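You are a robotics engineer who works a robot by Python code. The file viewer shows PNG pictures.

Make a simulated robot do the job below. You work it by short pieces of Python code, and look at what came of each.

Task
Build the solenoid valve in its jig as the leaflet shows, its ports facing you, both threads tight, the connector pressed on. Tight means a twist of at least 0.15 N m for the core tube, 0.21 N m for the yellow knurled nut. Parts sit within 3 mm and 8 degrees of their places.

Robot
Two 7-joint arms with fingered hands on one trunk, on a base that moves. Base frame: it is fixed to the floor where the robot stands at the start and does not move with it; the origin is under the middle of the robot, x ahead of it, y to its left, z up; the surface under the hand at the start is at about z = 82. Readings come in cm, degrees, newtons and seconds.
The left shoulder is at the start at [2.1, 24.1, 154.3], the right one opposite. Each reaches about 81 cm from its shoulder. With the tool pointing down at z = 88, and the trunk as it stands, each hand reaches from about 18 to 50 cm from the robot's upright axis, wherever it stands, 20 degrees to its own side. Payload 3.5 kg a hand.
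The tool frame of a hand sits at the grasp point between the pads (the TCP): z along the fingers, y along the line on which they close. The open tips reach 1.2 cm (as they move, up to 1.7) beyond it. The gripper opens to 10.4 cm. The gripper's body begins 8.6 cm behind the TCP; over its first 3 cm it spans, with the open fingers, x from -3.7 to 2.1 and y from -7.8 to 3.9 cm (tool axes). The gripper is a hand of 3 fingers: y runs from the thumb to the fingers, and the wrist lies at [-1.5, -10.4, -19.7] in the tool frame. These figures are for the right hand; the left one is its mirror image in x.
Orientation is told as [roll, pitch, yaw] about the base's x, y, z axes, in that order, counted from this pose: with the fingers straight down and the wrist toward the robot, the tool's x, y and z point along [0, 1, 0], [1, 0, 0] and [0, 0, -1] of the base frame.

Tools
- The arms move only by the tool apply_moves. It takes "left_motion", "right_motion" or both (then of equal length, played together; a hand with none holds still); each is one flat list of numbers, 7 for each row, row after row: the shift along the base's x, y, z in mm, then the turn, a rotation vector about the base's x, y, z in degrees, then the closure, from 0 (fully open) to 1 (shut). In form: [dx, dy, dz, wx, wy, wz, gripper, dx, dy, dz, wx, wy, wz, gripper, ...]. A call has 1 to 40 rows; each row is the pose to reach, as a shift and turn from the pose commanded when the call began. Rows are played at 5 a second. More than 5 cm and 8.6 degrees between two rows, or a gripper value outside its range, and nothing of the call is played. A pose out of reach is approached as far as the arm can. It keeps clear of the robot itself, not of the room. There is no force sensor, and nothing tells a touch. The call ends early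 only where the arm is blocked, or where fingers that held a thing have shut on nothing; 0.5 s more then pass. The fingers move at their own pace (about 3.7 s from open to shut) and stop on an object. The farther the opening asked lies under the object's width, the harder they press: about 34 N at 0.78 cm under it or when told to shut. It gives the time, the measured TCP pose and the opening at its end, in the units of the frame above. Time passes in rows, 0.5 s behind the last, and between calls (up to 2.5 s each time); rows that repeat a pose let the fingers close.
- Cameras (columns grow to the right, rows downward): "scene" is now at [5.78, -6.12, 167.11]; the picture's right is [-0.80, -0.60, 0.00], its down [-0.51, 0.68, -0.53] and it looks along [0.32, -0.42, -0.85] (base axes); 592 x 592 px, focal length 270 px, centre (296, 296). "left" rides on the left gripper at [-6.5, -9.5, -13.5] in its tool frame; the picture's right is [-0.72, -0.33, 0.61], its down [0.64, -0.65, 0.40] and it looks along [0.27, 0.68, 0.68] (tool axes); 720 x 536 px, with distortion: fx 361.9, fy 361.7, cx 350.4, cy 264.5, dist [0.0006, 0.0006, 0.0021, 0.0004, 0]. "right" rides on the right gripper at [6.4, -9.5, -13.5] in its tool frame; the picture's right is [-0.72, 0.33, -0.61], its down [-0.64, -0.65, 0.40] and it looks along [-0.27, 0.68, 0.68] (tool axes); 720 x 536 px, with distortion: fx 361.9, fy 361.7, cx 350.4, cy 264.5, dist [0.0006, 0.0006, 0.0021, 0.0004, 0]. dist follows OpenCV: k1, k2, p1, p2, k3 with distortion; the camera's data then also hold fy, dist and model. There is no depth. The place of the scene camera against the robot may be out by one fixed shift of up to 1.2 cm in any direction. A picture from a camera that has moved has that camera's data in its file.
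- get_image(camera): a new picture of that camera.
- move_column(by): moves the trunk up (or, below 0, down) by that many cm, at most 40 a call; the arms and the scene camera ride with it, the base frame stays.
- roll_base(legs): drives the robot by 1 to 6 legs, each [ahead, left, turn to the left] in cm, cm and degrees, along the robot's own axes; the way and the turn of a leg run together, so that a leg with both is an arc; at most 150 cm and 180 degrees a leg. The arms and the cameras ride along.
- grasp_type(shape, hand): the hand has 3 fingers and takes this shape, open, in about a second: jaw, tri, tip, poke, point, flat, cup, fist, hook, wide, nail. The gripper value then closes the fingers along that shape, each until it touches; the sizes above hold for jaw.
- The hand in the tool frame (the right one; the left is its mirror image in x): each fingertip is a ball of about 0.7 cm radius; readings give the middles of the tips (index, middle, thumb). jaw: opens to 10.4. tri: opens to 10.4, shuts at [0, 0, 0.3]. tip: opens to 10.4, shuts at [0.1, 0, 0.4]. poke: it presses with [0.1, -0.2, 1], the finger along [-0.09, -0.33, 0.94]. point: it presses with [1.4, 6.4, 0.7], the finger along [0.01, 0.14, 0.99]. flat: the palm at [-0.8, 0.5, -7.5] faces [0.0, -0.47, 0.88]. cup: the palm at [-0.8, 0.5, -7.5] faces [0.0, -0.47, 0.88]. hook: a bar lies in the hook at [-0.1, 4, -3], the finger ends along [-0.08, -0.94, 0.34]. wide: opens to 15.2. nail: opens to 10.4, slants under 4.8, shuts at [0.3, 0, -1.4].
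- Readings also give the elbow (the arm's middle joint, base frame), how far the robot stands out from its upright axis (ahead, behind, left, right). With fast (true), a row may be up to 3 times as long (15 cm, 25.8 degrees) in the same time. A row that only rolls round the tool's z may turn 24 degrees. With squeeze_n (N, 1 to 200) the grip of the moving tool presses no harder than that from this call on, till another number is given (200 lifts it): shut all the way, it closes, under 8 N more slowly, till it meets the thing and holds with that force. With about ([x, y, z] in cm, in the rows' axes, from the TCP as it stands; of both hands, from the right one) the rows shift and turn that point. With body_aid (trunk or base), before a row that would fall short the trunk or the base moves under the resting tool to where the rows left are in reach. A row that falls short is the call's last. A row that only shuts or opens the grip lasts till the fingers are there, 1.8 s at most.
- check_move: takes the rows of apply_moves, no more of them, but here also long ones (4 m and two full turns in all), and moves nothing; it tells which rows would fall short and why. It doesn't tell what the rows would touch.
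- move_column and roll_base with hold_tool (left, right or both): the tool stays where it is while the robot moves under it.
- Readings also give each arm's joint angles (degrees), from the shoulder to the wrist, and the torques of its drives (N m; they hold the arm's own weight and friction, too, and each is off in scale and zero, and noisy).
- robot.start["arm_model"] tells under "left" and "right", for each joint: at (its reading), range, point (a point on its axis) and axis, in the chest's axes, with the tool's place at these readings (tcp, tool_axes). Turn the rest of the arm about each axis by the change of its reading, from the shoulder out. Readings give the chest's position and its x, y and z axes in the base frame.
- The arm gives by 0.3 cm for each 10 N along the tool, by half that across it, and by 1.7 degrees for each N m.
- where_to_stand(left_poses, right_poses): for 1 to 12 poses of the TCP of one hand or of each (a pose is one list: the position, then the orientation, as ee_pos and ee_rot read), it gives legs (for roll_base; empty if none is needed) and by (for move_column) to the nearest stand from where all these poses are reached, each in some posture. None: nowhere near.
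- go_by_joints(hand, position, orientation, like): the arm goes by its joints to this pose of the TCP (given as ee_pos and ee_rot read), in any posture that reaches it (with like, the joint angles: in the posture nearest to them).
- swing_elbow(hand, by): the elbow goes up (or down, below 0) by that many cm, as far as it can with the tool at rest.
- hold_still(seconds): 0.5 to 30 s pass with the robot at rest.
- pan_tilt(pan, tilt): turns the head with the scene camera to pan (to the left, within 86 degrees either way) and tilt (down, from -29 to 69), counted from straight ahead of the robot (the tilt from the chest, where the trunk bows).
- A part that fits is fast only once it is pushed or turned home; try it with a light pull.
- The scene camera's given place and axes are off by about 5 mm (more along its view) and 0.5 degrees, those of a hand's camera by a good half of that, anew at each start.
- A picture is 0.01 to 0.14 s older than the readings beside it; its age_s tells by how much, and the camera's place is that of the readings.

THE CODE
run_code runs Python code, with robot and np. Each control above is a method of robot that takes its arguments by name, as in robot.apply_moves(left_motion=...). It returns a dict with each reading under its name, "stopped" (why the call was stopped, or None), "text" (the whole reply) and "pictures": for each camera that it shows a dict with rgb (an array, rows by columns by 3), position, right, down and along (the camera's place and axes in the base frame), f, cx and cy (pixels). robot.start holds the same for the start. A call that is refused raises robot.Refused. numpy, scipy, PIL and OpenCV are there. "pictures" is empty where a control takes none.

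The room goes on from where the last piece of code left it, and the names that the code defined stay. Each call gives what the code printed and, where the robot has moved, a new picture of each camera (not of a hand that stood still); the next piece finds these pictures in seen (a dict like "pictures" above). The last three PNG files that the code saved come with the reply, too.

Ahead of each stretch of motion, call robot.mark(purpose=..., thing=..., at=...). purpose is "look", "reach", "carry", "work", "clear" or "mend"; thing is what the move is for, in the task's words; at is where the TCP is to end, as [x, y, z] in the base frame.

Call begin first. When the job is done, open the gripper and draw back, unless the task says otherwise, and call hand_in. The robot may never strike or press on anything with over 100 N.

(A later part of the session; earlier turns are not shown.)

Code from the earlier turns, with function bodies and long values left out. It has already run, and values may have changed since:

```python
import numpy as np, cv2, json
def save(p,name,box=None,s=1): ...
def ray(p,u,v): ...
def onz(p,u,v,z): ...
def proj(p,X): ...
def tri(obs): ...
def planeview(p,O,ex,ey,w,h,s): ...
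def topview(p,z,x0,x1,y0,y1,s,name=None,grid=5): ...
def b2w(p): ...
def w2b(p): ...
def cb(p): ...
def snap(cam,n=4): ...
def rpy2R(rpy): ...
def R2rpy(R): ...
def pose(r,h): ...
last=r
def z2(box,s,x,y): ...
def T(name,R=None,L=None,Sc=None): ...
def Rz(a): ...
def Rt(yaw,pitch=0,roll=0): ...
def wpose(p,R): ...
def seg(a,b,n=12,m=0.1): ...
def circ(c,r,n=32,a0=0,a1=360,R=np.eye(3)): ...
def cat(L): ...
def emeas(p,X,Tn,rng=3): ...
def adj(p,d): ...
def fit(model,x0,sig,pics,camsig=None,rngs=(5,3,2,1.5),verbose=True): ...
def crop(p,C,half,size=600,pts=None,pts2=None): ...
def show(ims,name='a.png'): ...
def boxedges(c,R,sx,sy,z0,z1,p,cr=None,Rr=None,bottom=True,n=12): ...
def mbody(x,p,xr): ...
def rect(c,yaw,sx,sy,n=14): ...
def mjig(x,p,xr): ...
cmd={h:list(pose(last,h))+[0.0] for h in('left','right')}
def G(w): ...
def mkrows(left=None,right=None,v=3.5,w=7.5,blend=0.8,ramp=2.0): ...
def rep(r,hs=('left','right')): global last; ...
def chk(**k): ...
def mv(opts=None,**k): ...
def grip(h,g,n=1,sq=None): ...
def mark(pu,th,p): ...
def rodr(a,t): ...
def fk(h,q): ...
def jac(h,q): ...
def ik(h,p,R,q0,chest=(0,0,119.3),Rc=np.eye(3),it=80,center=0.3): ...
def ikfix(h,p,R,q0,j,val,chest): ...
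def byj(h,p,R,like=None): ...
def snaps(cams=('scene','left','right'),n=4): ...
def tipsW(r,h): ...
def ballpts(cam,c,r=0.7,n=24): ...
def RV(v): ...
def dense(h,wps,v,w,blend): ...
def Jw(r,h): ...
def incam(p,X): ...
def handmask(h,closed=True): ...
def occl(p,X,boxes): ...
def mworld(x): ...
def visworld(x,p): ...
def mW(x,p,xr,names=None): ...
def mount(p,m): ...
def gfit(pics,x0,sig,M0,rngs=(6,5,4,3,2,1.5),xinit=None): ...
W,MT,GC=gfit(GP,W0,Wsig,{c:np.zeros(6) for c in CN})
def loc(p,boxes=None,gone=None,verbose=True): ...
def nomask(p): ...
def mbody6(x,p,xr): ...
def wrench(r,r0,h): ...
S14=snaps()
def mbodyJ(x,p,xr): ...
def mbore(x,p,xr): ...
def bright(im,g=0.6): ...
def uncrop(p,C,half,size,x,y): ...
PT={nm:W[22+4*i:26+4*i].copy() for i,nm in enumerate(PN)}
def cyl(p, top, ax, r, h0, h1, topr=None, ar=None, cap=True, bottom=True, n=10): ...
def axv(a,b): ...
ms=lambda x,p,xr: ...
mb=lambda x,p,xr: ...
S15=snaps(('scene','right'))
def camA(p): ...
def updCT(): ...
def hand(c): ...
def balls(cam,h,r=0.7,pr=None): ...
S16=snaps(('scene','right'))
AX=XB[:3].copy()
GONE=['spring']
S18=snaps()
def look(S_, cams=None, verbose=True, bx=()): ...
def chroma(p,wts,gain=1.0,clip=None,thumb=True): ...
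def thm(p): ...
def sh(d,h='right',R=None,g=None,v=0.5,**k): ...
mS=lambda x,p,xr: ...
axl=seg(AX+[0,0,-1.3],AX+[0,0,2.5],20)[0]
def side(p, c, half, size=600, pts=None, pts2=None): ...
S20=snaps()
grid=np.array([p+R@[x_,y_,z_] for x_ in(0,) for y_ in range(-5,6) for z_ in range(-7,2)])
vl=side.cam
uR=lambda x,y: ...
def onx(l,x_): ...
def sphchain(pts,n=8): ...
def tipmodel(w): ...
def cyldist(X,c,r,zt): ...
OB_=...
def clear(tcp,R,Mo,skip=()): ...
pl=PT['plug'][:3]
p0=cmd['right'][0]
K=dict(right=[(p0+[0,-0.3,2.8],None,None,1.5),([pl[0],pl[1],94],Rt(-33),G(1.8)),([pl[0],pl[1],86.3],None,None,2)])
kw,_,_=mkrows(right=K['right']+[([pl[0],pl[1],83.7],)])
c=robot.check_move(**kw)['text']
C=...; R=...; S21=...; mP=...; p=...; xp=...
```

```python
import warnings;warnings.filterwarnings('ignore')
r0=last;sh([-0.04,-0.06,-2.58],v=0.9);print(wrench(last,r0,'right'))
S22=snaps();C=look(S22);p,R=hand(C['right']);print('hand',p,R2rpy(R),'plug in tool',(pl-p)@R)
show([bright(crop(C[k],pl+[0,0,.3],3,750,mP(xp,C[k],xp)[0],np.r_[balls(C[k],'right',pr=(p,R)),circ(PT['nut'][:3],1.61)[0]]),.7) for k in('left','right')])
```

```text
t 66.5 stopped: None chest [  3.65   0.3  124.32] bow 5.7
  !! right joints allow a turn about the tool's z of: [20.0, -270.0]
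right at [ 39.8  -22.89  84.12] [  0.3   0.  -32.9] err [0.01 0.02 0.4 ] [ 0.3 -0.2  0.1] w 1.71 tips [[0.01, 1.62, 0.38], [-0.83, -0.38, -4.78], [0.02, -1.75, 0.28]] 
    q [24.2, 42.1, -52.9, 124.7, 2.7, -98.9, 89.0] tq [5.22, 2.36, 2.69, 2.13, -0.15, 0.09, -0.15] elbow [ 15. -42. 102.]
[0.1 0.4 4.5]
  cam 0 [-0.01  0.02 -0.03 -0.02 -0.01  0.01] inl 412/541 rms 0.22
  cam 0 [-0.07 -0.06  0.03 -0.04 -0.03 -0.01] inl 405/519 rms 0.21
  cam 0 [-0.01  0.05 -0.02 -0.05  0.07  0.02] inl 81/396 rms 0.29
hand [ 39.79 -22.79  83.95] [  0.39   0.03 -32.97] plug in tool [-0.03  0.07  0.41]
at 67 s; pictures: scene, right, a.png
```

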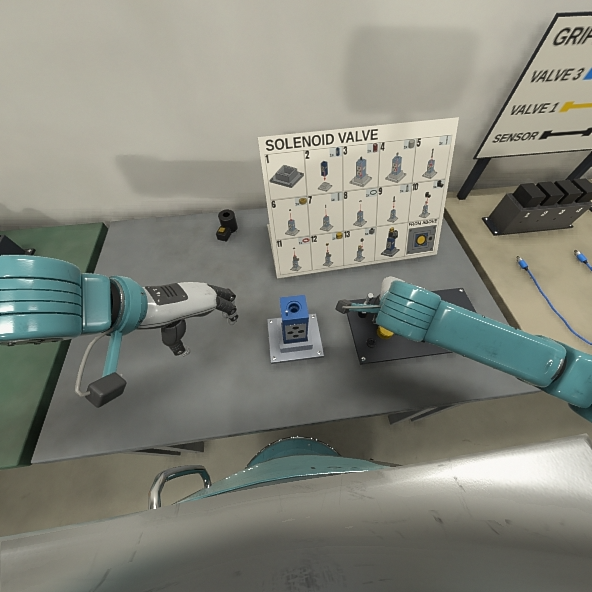

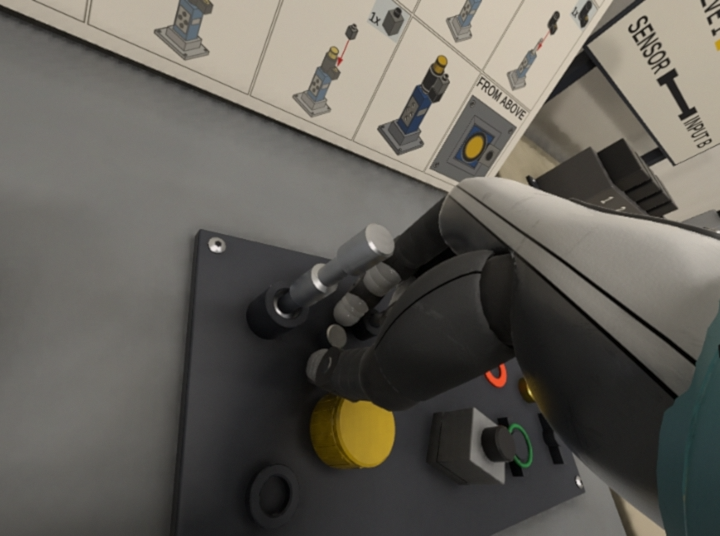

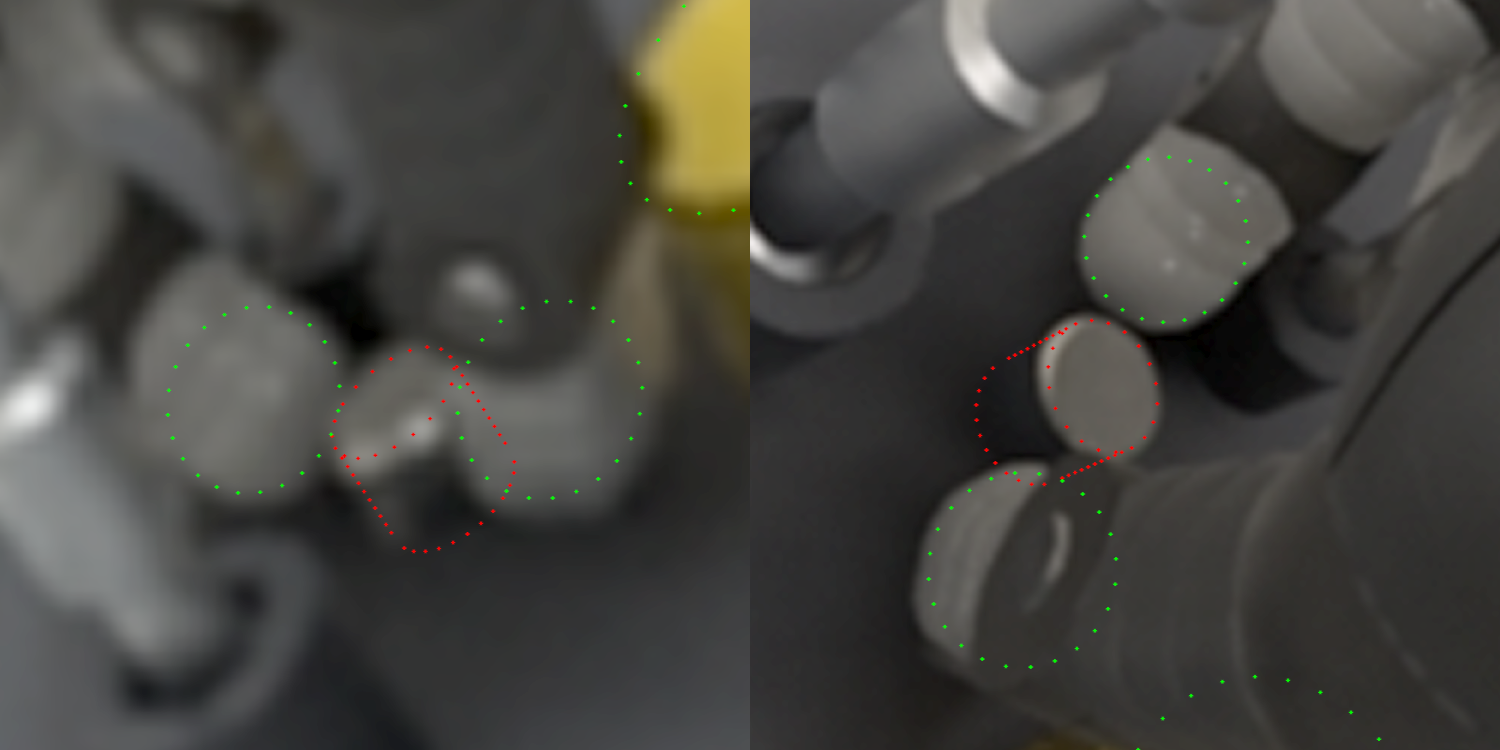

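```python
for ra,rb in((S21['right']['r'],S22['right']['r']),(S18['right']['r'],S20['right']['r']),(S15['right']['r'],S16['right']['r'])):
    print(np.array(rb['right_joint torques'])-ra['right_joint torques'],'dq',np.array(rb['right_joint angles'])-ra['right_joint angles'],'\n  -Jz*4.5',-Jw(rb,'right')[2]*4.5)
def diffim(pa,pb,C_,half,size=520):
    a=crop(pa,C_,half,size);b=crop(pb,C_,half,size);ga=cv2.cvtColor(a,cv2.COLOR_RGB2GRAY);gb=cv2.cvtColor(b,cv2.COLOR_RGB2GRAY)
    return [bright(a),bright(b),bright(np.dstack([ga,gb,gb]))]
show(diffim(S21['right'],S22['right'],[360,335],75))
show(diffim(S14['left'],S22['left'],[430,75],50),'b.png')
show([bright(crop(S22['right'],[370,320],45,780,circ(PT['pin'][:3],.29)[0][:0] if 0 else None),.45),bright(crop(C['right'],[370,350],110,780,np.r_[circ(PT['pin'][:3],.29,12)[0],circ(PT['nut'][:3],1.61)[0],circ(PT['spool'][:3],.58)[0]]),.6)],'c.png')
```

```text
[-1.29  0.01 -1.14 -1.17  0.43 -0.15 -0.08] dq [-2.  -0.3 -1.  -2.9 -2.4  3.8  0.9] 
  -Jz*4.5 [-1.52  0.03 -1.03 -1.04  0.47 -0.07 -0.04]
[-1.49  1.5  -0.91 -0.44  0.17 -0.45 -0.1 ] dq [-1.   0.9 -0.1 -0.7 -0.5  1.9 -0.9] 
  -Jz*4.5 [-1.43  0.73 -1.07 -1.03  0.15 -0.45 -0.04]
[ 0.53 -0.21 -0.62  0.26 -0.02  0.01 -0.06] dq [ 2.6 -4.1 -4.4 -5.  -2.   2.  -4.4] 
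  -Jz*4.5 [-1.57 -0.85 -1.39 -0.83 -0.37 -0.24 -0.04]
at 67 s; pictures: a.png, b.png, c.png
```

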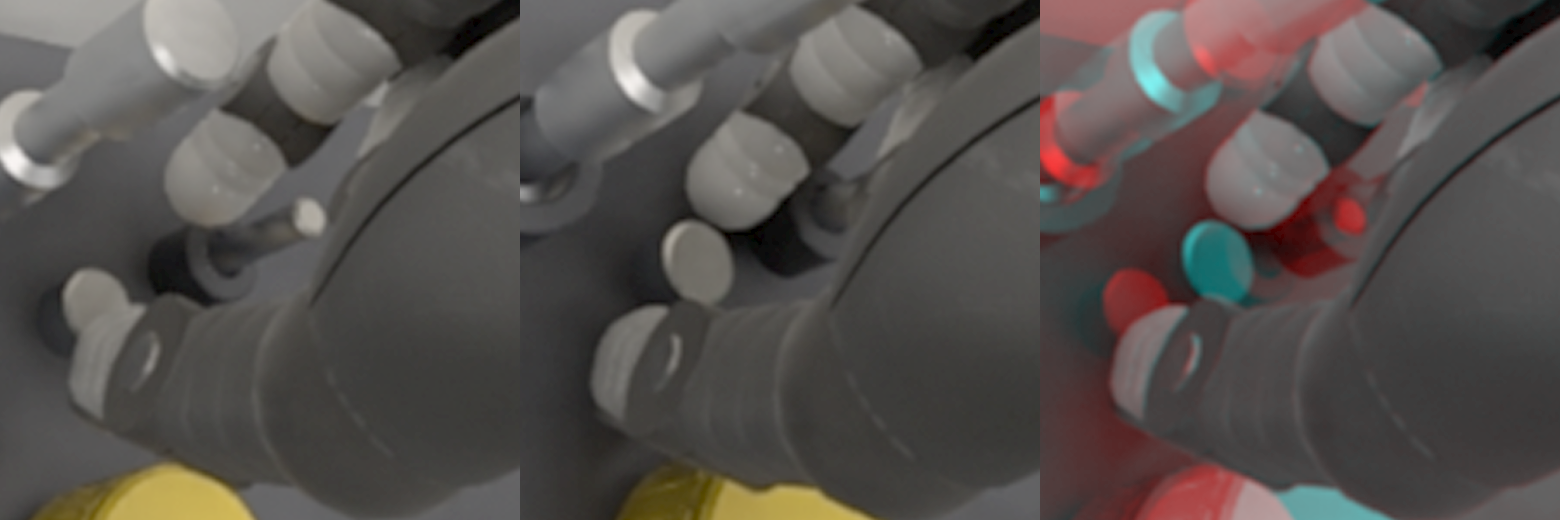

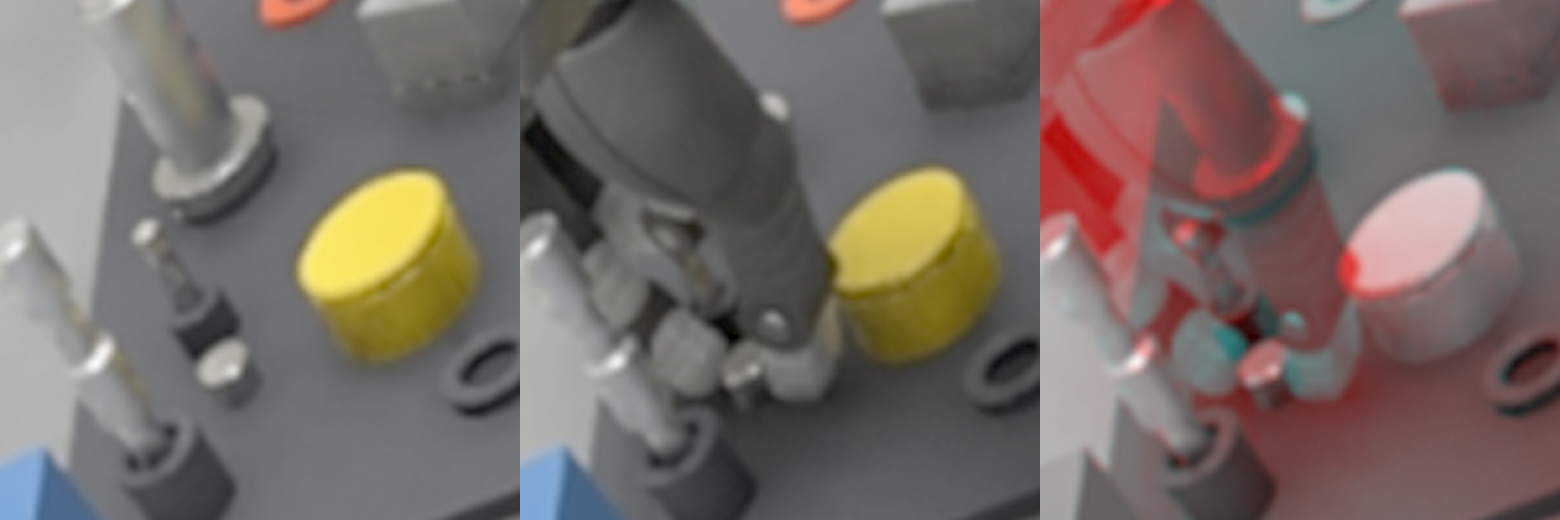

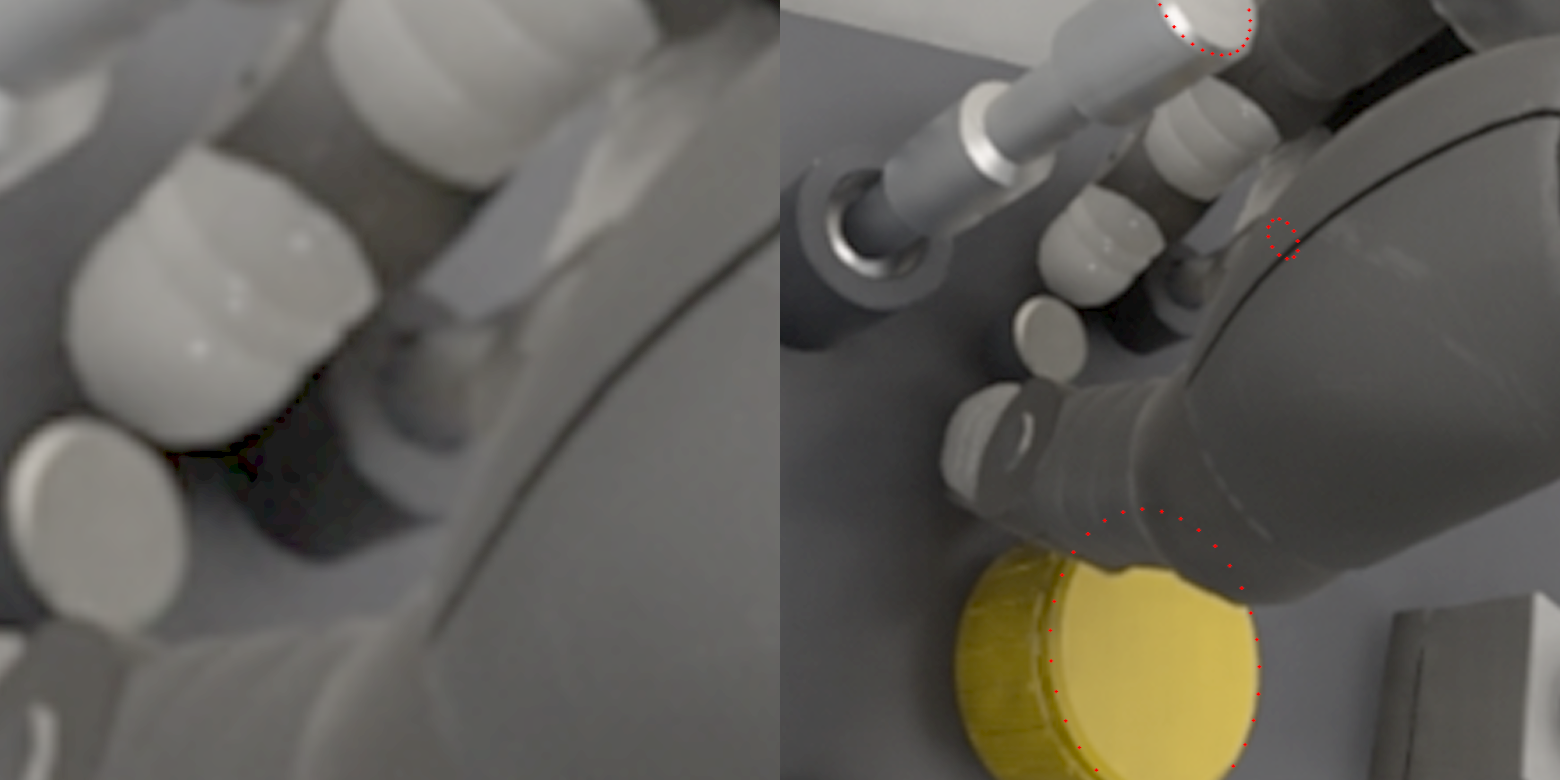

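```python
sh(Rt(-33)@[0,0.11,0],R=Rt(-35.5),g=G(1.45));print(wrench(last,r0,'right'))
S23=snaps();C=look(S23);p,R=hand(C['right']);print('hand',p,R2rpy(R),'plug in tool',(pl-p)@R)
show([bright(crop(C[k],pl+[0,0,.3],3,750,mP(xp,C[k],xp)[0],np.r_[balls(C[k],'right',pr=(p,R)),circ(PT['nut'][:3],1.61)[0]]),.7) for k in('left','right')])
```

```text
t 67.4 stopped: None chest [  3.66   0.28 124.32] bow 5.7
  !! right joints allow a turn about the tool's z of: [20.0, -280.0]
right at [ 40.02 -22.99  84.04] [  0.5  -0.3 -35.5] err [ 0.13 -0.02  0.32] [ 0.2 -0.5  0. ] w 1.62 tips [[0.1, 1.14, 0.26], [-0.92, -0.29, -5.05], [-0.03, -1.26, 0.17]] 
    q [25.1, 41.4, -53.6, 123.8, 2.4, -100.5, 91.4] tq [4.68, 1.93, 2.1, 2.71, 0.4, 0.2, -0.17] elbow [ 16. -42. 102.]
[ 2.1 -1.3  4.4]
  cam 0 [ 0.    0.02 -0.02 -0.02 -0.01  0.01] inl 411/540 rms 0.24
  cam 0 [-0.06 -0.06  0.03 -0.05 -0.02 -0.01] inl 418/519 rms 0.22
  cam 0 [ 0.06  0.15 -0.08  0.02  0.03 -0.02] inl 73/395 rms 0.25
hand [ 40.   -22.94  83.86] [  0.44  -0.26 -35.71] plug in tool [-0.03 -0.19  0.32]
at 67 s; pictures: scene, a.png
```

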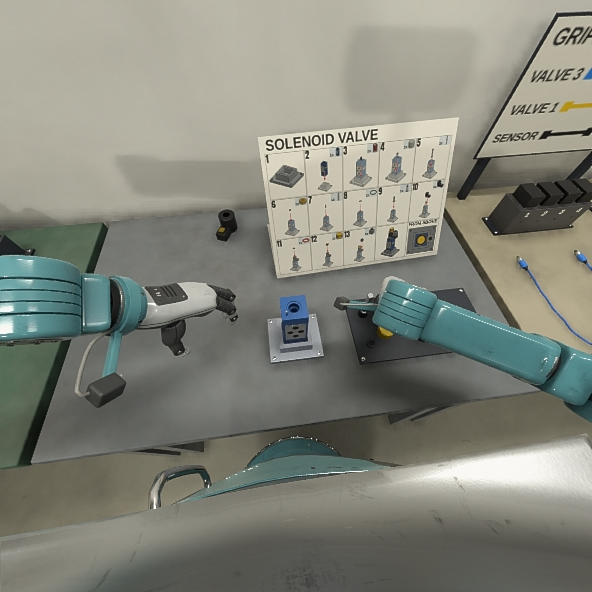

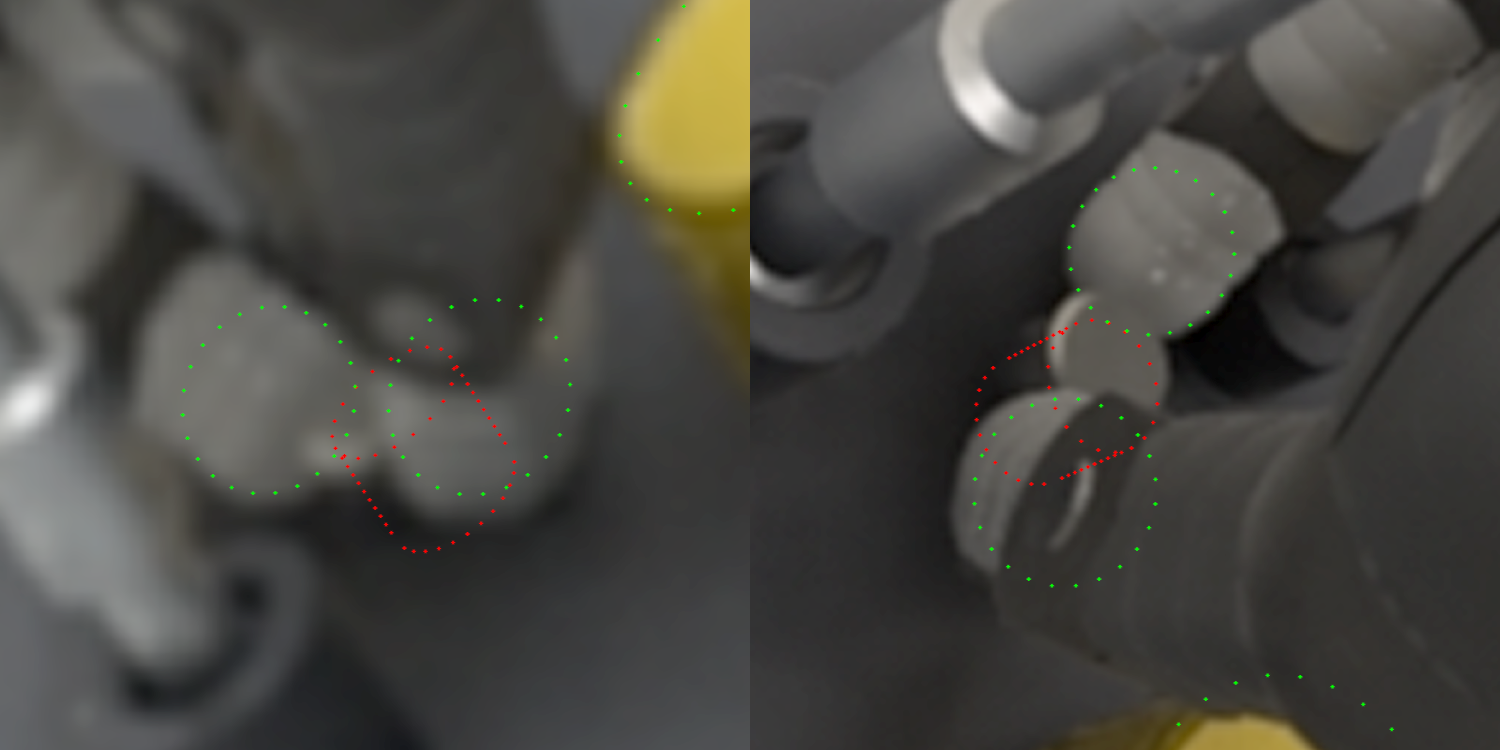

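```python
grip('right',1.0,2,sq=4)
mark('carry','grey plug',[AX[0],AX[1],96.8])
sh([0,0,3.2],v=0.8)
GONE.append('plug')
S24=snaps(('left','right'));C=look(S24);p,R=hand(C['right']);print('hand',p,R2rpy(R))
mP=lambda x,p,xr:cyl(p,x[:3],axv(x[3],x[4]),.56,0,1.05)
x0=np.r_[p+R@[-.03,.02,.3],0,0]
show([bright(side(C['left'],x0[:3],2.5,750,mP(x0,C['left'],x0)[0]),.7),bright(crop(C['right'],x0[:3],2.5,750,mP(x0,C['right'],x0)[0]),.7)])
```

```text
t 68.2 stopped: None chest [  3.67   0.28 124.32] bow 5.7
  !! right joints allow a turn about the tool's z of: [20.0, -280.0]
right at [ 39.99 -22.96  84.04] [  0.4  -0.1 -35.6] err [0.11 0.02 0.32] [ 0.3 -0.3 -0.1] w 1.49 tips [[0.15, 1.16, 0.25], [-0.88, -0.32, -5.52], [0.0, -1.23, 0.19]] 
    q [25.1, 41.5, -53.5, 123.8, 2.6, -100.5, 91.3] tq [5.2, 2.81, 2.59, 2.68, 0.19, -0.04, -0.21] elbow [ 16. -42. 102.]
t 69.7 stopped: None chest [  3.69   0.27 124.32] bow 5.7
  !! right joints allow a turn about the tool's z of: [10.0, -280.0]
right at [ 39.85 -23.05  86.97] [  0.3   0.1 -35.6] err [-0.03 -0.08  0.05] [ 0.3 -0.1 -0.1] w 1.37 tips [[0.15, 1.16, 0.25], [-0.88, -0.32, -5.52], [0.0, -1.23, 0.19]] 
    q [26.9, 41.6, -51.2, 128.0, 5.4, -105.7, 89.4] tq [7.42, 2.27, 4.14, 3.67, -0.47, 0.1, -0.16] elbow [ 16. -42. 102.]
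  cam 0 [-0.07 -0.05  0.03 -0.04 -0.03 -0.  ] inl 411/505 rms 0.21
  cam 0 [ 0.02  0.1  -0.06 -0.03  0.03 -0.05] inl 101/382 rms 0.23
hand [ 39.94 -22.94  86.84] [  0.29   0.12 -35.66]
at 70 s; pictures: scene, right, a.png
```

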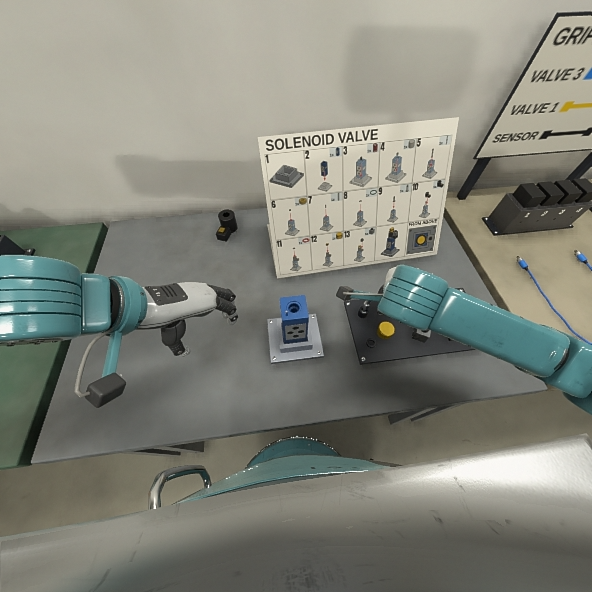

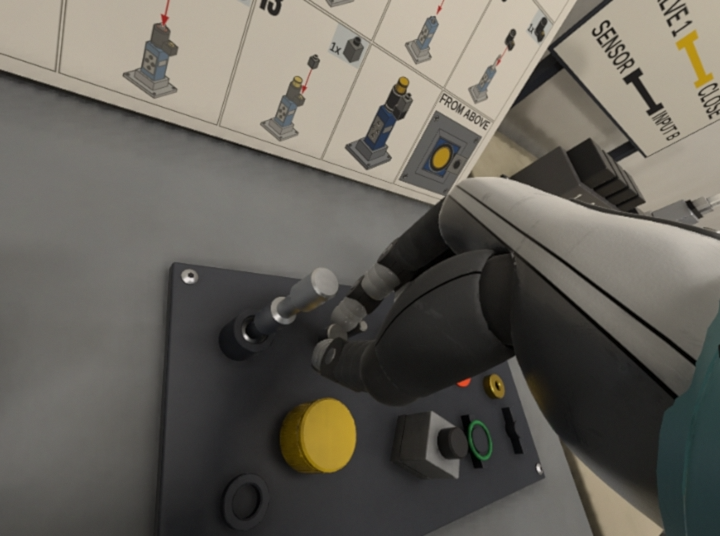

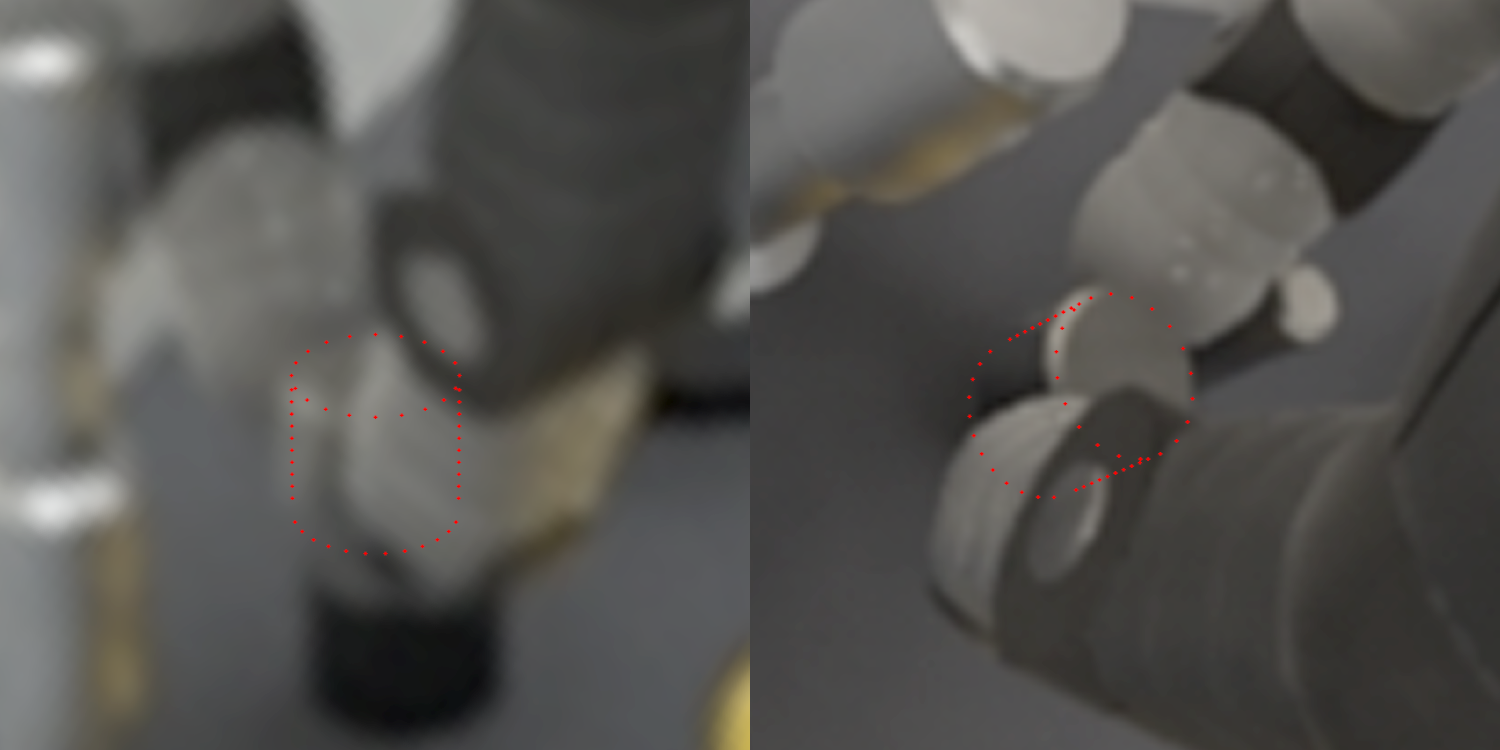

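```python
p0=cmd['right'][0]
K=dict(right=[([p0[0],p0[1],93.5],None,None,2),([38.5,-13,99],Rt(15)),([37.4,-5,99.2],Rt(45)),([AX[0]+.05,AX[1]-.08,97.3],Rt(45),None,1.2)],v=3,w=7);chk(**K)
mv(**K)
S25=snaps();C=look(S25);p,R=hand(C['right']);print('hand',p,R2rpy(R))
x0=np.r_[p+R@[.03,.04,.3],0,0]
x,_=fit(mP,x0,[.2,.2,.2,4,4],[thm(C[k]) for k in('left','right')],rngs=(2.5,2,1.5,1));print('top-AX',x[:3]-AX,'bottom-AX',x[:3]-1.05*axv(*x[3:5])-AX)
show([bright(side(C[k],AX+[0,0,1],2,520,mP(x,C[k],x)[0],np.r_[axl,circ(AX,1.31)[0]]),.7) for k in C])
show([bright(side(C[k],AX+[0,0,1],2,520),.7) for k in C],'b.png')
```

```text
19 rows: every row is in reach
right fingertips at the last pose, as now bent (base frame): [[24.9, -38.2, 97.0], [23.9, -39.6, 102.8], [22.8, -39.1, 97.1]]
t 73.8 stopped: None chest [  3.68   0.27 124.36] bow 5.7
  !! right joints allow a turn about the tool's z of: [40.0, -220.0]
right at [37.33 -3.93 97.29] [ 0.1 -0.2 45.2] err [-0.03 -0.09 -0.01] [ 0.2 -0.1  0.2] w 1.37 tips [[0.15, 1.16, 0.25], [-0.88, -0.32, -5.52], [0.0, -1.23, 0.19]] 
    q [51.8, 32.9, -60.8, 133.1, 40.4, -84.9, 36.2] tq [8.73, -0.39, 4.54, 2.41, -0.36, 0.72, -0.06] elbow [ 26. -38. 107.]
  cam 0 [ 0.02  0.01 -0.01 -0.01  0.01  0.01] inl 434/526 rms 0.24
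  cam 0 [-0.06 -0.07  0.04 -0.02 -0.02 -0.02] inl 388/505 rms 0.24
  cam 0 [-0.18  0.07  0.   -0.18  0.01 -0.05] inl 232/303 rms 0.26
hand [37.14 -3.81 97.18] [ 0.06  0.07 44.93]
x [37.029, -3.794, 97.021, 1.091, -3.241] sd [0.018, 0.016, 0.024, 1.756, 1.892]
  cam 0 [ 0.  0.  0.  0. -0.  0.] inl 29/52 rms 0.39
  cam 1 [-0. -0. -0. -0.  0. -0.] inl 19/52 rms 0.29
top-AX [-0.29 -0.03  1.65] bottom-AX [-0.23 -0.01  0.6 ]
at 74 s; pictures: scene, right, a.png, b.png
```

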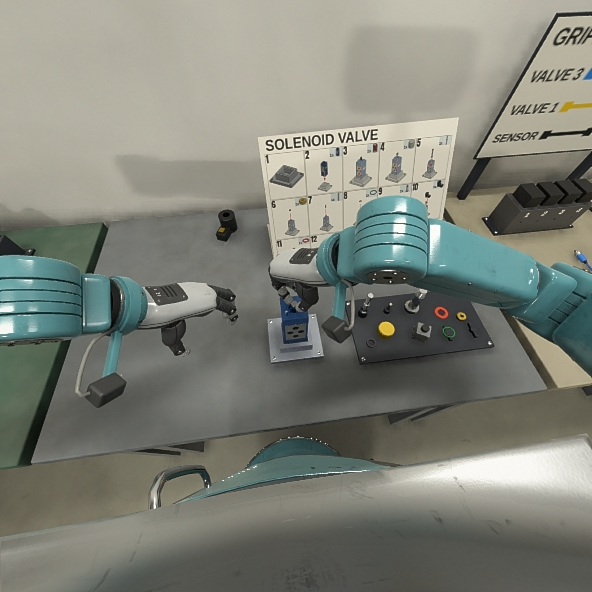

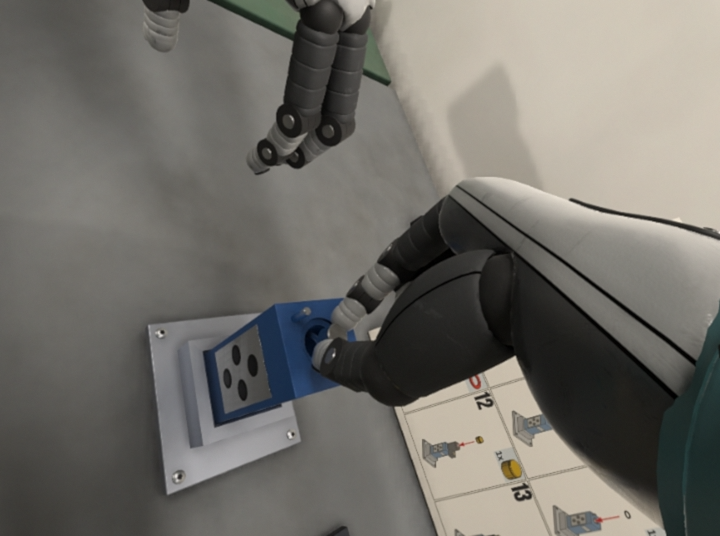

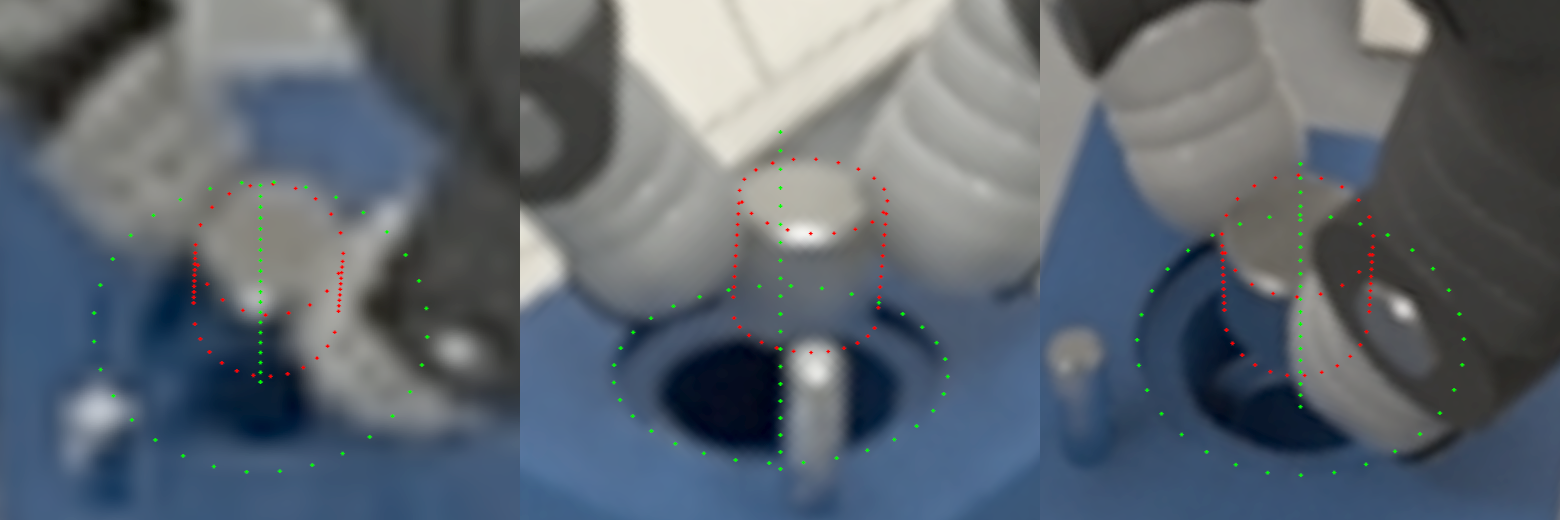

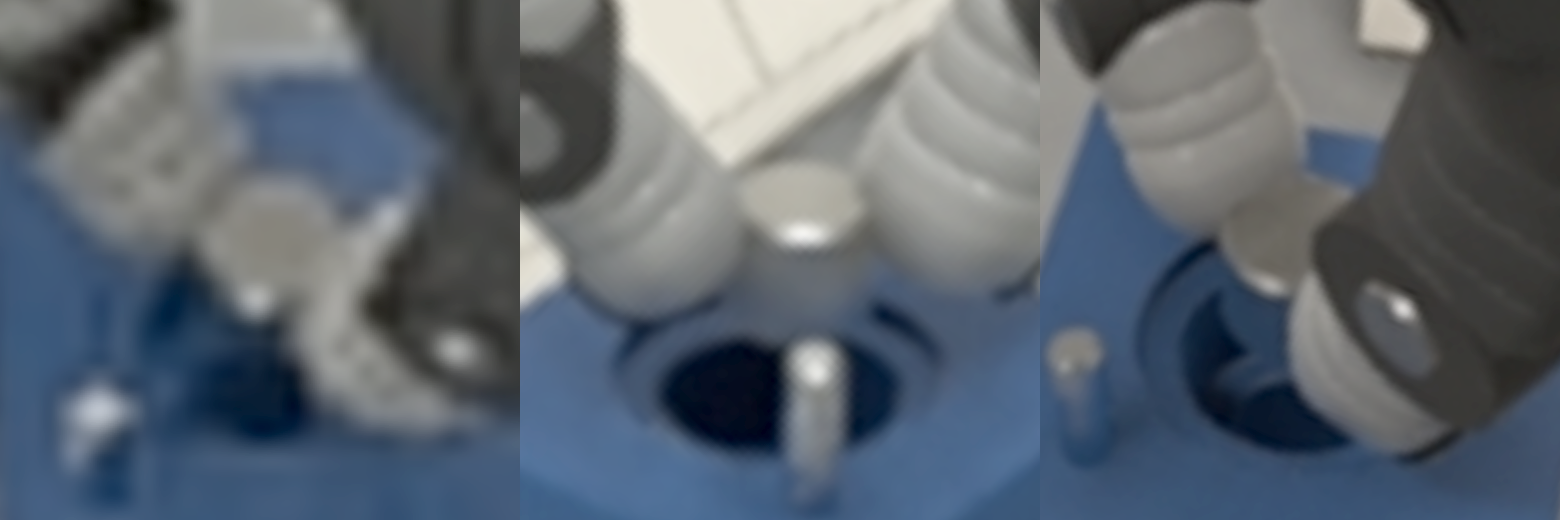

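```python
pin_t=(AX+[-0.21,-0.02,1.6]-p)@R;print('top in tool',pin_t)
sh([0.2,0.02,-0.42])
def axview(C,z=0.7,half=1.6,r=None,name='a.png',g=.7,size=520,z0=-1.3,z1=2.5,cen=None):
    ims=[];A=AX if cen is None else np.array(cen)
    for k in C:
        pts=None
        if r: pts=cyl(C[k],A+[0,0,z1],[0,0,1],r,0,z1-z0,cap=False,bottom=False,n=16)[0]
        ims.append(bright(side(C[k],A+[0,0,z],half,size,pts,np.r_[seg(A+[0,0,z0],A+[0,0,z1],16)[0],circ(AX,1.31)[0]]),g))
    show(ims,name)
S26=snaps();C=look(S26);p,R=hand(C['right']);print('hand',p,R2rpy(R),'top-AX',p+R@pin_t-AX)
axview(C,r=.57)
```

```text
top in tool [ 0.05 -0.    0.21]
t 74.5 stopped: None chest [  3.68   0.27 124.36] bow 5.7
  !! right joints allow a turn about the tool's z of: [40.0, -220.0]
right at [37.42 -3.85 96.8 ] [ 0.2 -0.2 45.1] err [-0.15 -0.03 -0.08] [0.3 0.  0.1] w 1.37 tips [[0.15, 1.16, 0.25], [-0.88, -0.32, -5.52], [0.0, -1.23, 0.19]] 
    q [51.4, 33.0, -61.0, 132.4, 39.9, -83.9, 35.7] tq [8.57, 0.31, 4.61, 2.18, -0.33, 0.67, -0.11] elbow [ 26. -38. 106.]
  cam 0 [ 0.02  0.01 -0.02 -0.02  0.    0.01] inl 431/526 rms 0.23
  cam 0 [-0.05 -0.07  0.04 -0.02 -0.02 -0.01] inl 392/505 rms 0.24
  cam 0 [-0.12  0.03 -0.08 -0.19  0.06 -0.09] inl 229/303 rms 0.27
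hand [37.39 -3.8  96.75] [ 0.05 -0.06 45.  ] top-AX [ 0.04 -0.01  1.17]
at 75 s; pictures: scene, right, a.png
```

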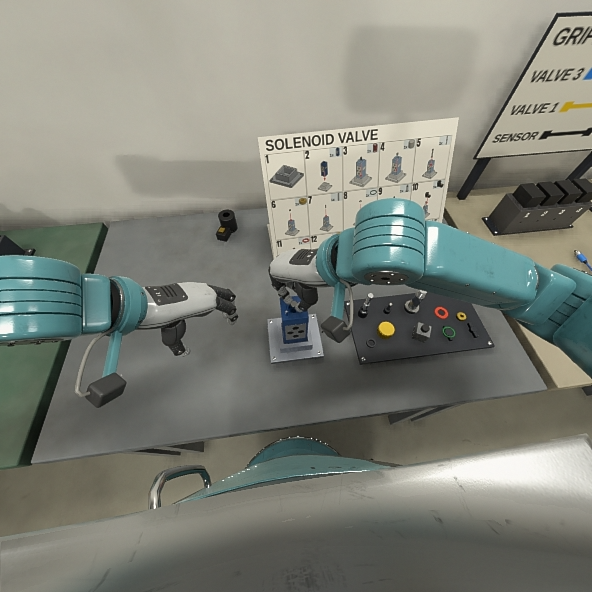

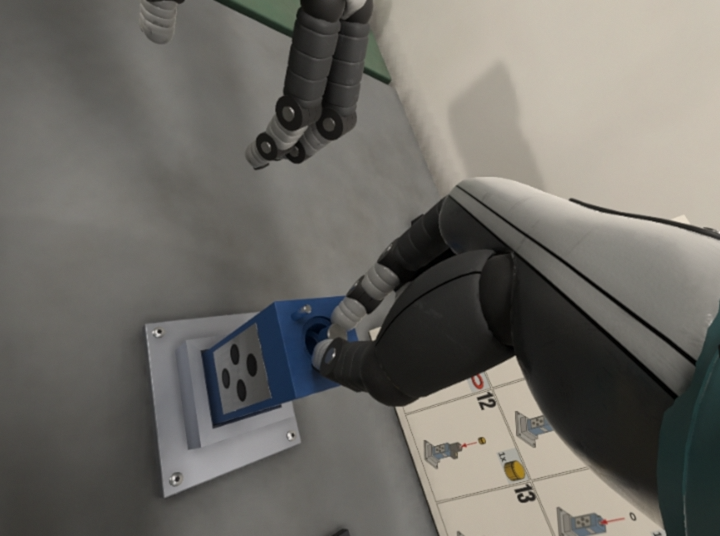

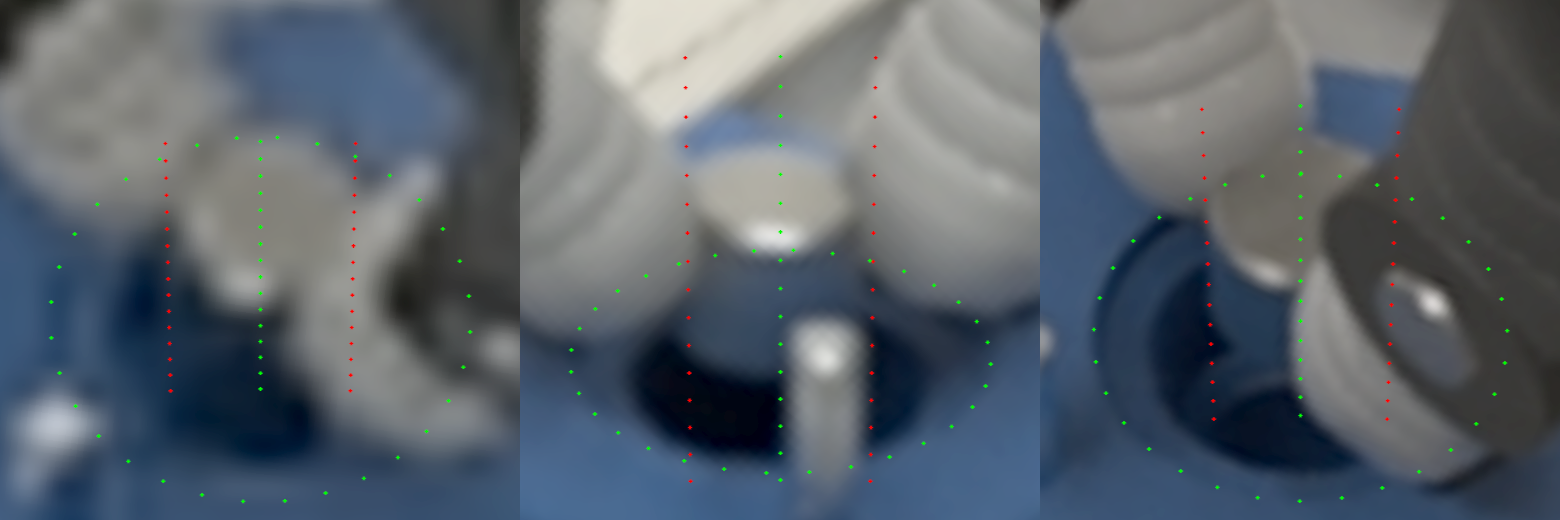

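```python
sh([-0.035,-0.02,0])
grip('right',G(2.4))
S27=snaps();C=look(S27)
show([bright(crop(C[k],AX+[0,0,0],2.0,520)) for k in C])
```

```text
t 74.8 stopped: None chest [  3.68   0.27 124.36] bow 5.7
  !! right joints allow a turn about the tool's z of: [40.0, -220.0]
right at [37.41 -3.86 96.79] [ 0.2 -0.2 45.1] err [-0.12 -0.02 -0.09] [0.3 0.  0.1] w 1.37 tips [[0.15, 1.16, 0.25], [-0.88, -0.32, -5.52], [0.0, -1.23, 0.19]] 
    q [51.4, 33.0, -61.0, 132.4, 39.9, -83.9, 35.7] tq [8.91, 0.37, 4.55, 2.61, -0.25, 0.57, -0.07] elbow [ 26. -38. 106.]
t 76.4 stopped: None chest [  3.68   0.27 124.36] bow 5.7
  !! right joints allow a turn about the tool's z of: [40.0, -220.0]
right at [37.41 -3.86 96.8 ] [ 0.2 -0.2 45.1] err [-0.12 -0.02 -0.08] [0.3 0.  0.1] w 2.57 tips [[0.02, 1.9, 0.28], [-0.79, -0.51, -4.84], [-0.03, -1.89, 0.27]] 
    q [51.4, 33.0, -61.0, 132.4, 39.9, -83.9, 35.7] tq [9.04, -0.4, 4.6, 2.27, -0.25, 0.59, -0.11] elbow [ 26. -38. 106.]
  cam 0 [ 0.02  0.01 -0.02 -0.01  0.    0.01] inl 435/526 rms 0.24
  cam 0 [-0.06 -0.06  0.03 -0.02 -0.02 -0.02] inl 395/505 rms 0.25
  cam 0 [-0.12  0.03 -0.07 -0.19  0.05 -0.09] inl 227/303 rms 0.26
at 76 s; pictures: scene, right, a.png
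```

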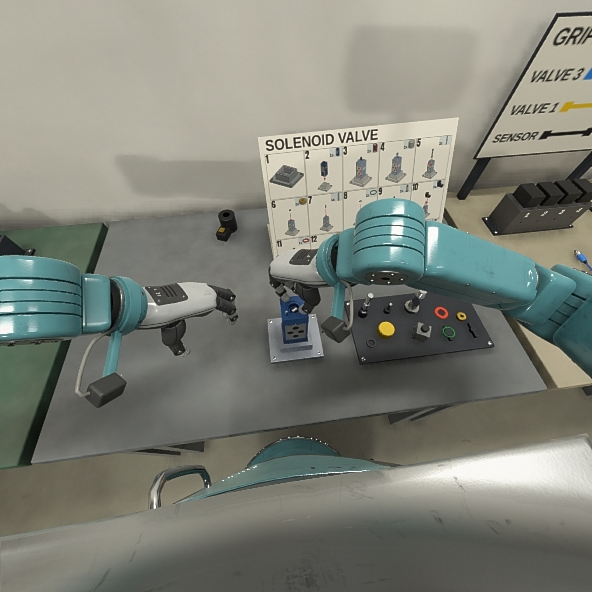

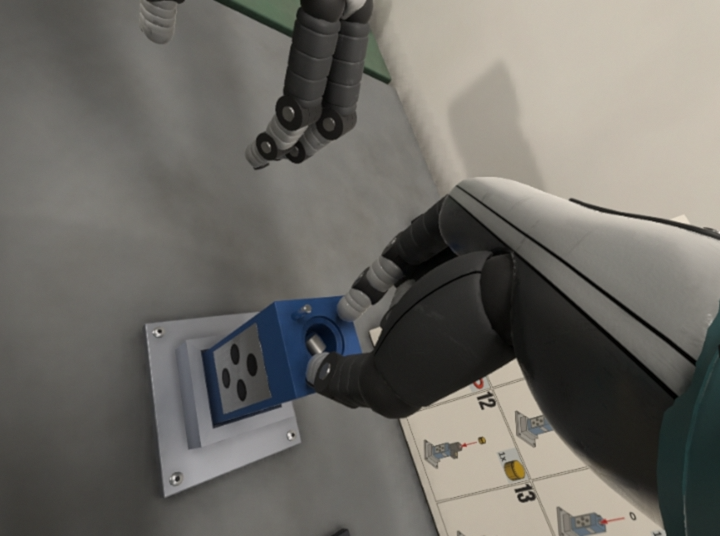

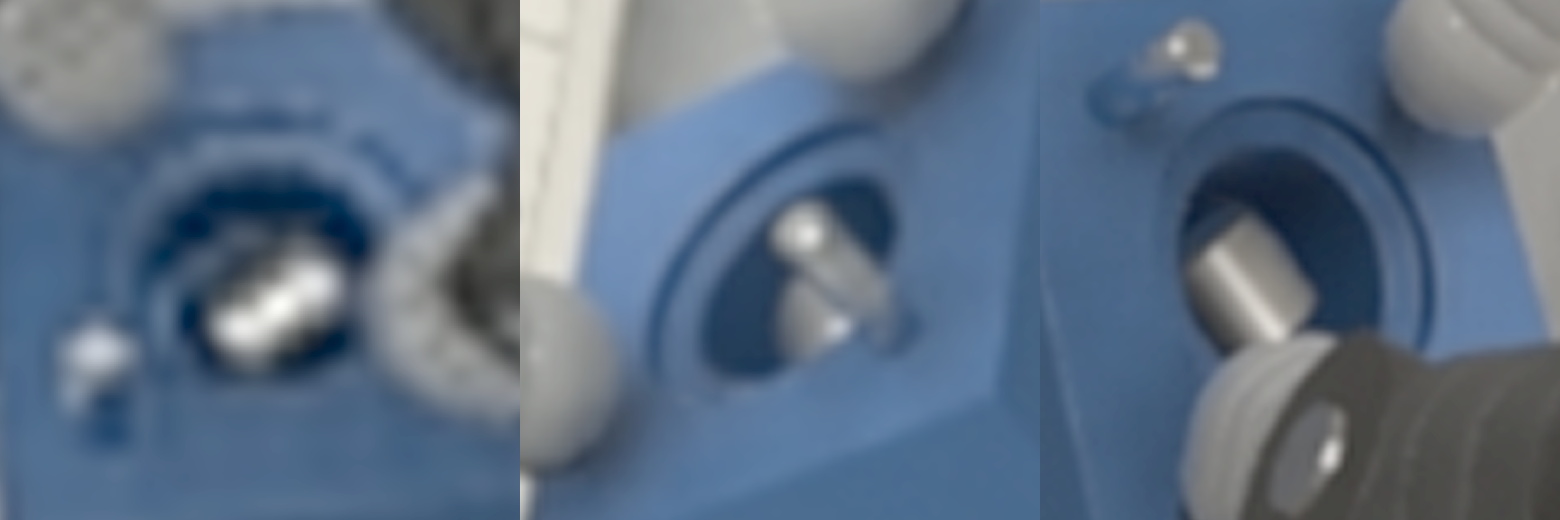

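```python
def cylpts(c,ax,r,L,p):
    ax=np.array(ax,float);ax/=np.linalg.norm(ax)
    if (p['position']-c)@ax<0:ax=-ax
    return cyl(p,np.array(c)+ax*L/2,ax,r,0,L)
def azel(a,e): return np.array([np.cos(np.radians(e))*np.cos(np.radians(a)),np.cos(np.radians(e))*np.sin(np.radians(a)),np.sin(np.radians(e))])
def inhole(p,X):
    o=p['position'];zz=AX[2]-0.2;t=(zz-o[2])/(X[:,2]-o[2]);Y=o+(X-o)*t[:,None]
    return (X[:,2]>zz)|(np.hypot(Y[:,0]-AX[0],Y[:,1]-AX[1])<0.9)
def mL(x,p,xr):
    sg=np.sign((p['position']-AX-xr[:3])@azel(xr[3],xr[4]))
    f=lambda x:cyl(p,AX+x[:3]+sg*azel(x[3],x[4])*x[6]/2,sg*azel(x[3],x[4]),x[5],0,x[6])
    X,Tn=f(x);v=inhole(p,f(xr)[0]);return X[v],Tn[v]
S27=snaps(n=10);C=look(S27,verbose=False)
cr=dict(C['right']);cr['mask']=np.zeros((536,720),np.uint8);cv2.fillPoly(cr['mask'],[np.array([(303,368),(310,356),(322,351),(345,350),(345,400),(303,400)],np.int32)],1)
xl,_=fit(mL,[0,-0.05,-.85,130,0,.56,1.1],[.15,.15,.2,15,15,.02,.08],[cr,C['left'],C['scene']],rngs=(4,3,2,1.5,1))
show([bright(side(C[k],AX+[0,0,-.4],1.5,520,mL(xl,C[k],xl)[0]),.6) for k in C])
show([bright(side(C[k],AX+[0,0,-.4],1.5,520),.6) for k in C],'b.png')
import importlib,os;print(os.cpu_count())
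```

```text
x [-0.021, 0.01, -1.042, 121.244, 3.042, 0.557, 0.952] sd [0.032, 0.016, 0.044, 1.881, 1.74, 0.019, 0.031]
  cam 0 [ 0. -0.  0. -0. -0. -0.] inl 23/28 rms 0.30
  cam 1 [ 0. -0.  0. -0. -0.  0.] inl 10/15 rms 0.42
  cam 2 [-0.  0. -0.  0.  0.  0.] inl 28/30 rms 0.21
2
at 76 s; pictures: a.png, b.png
```

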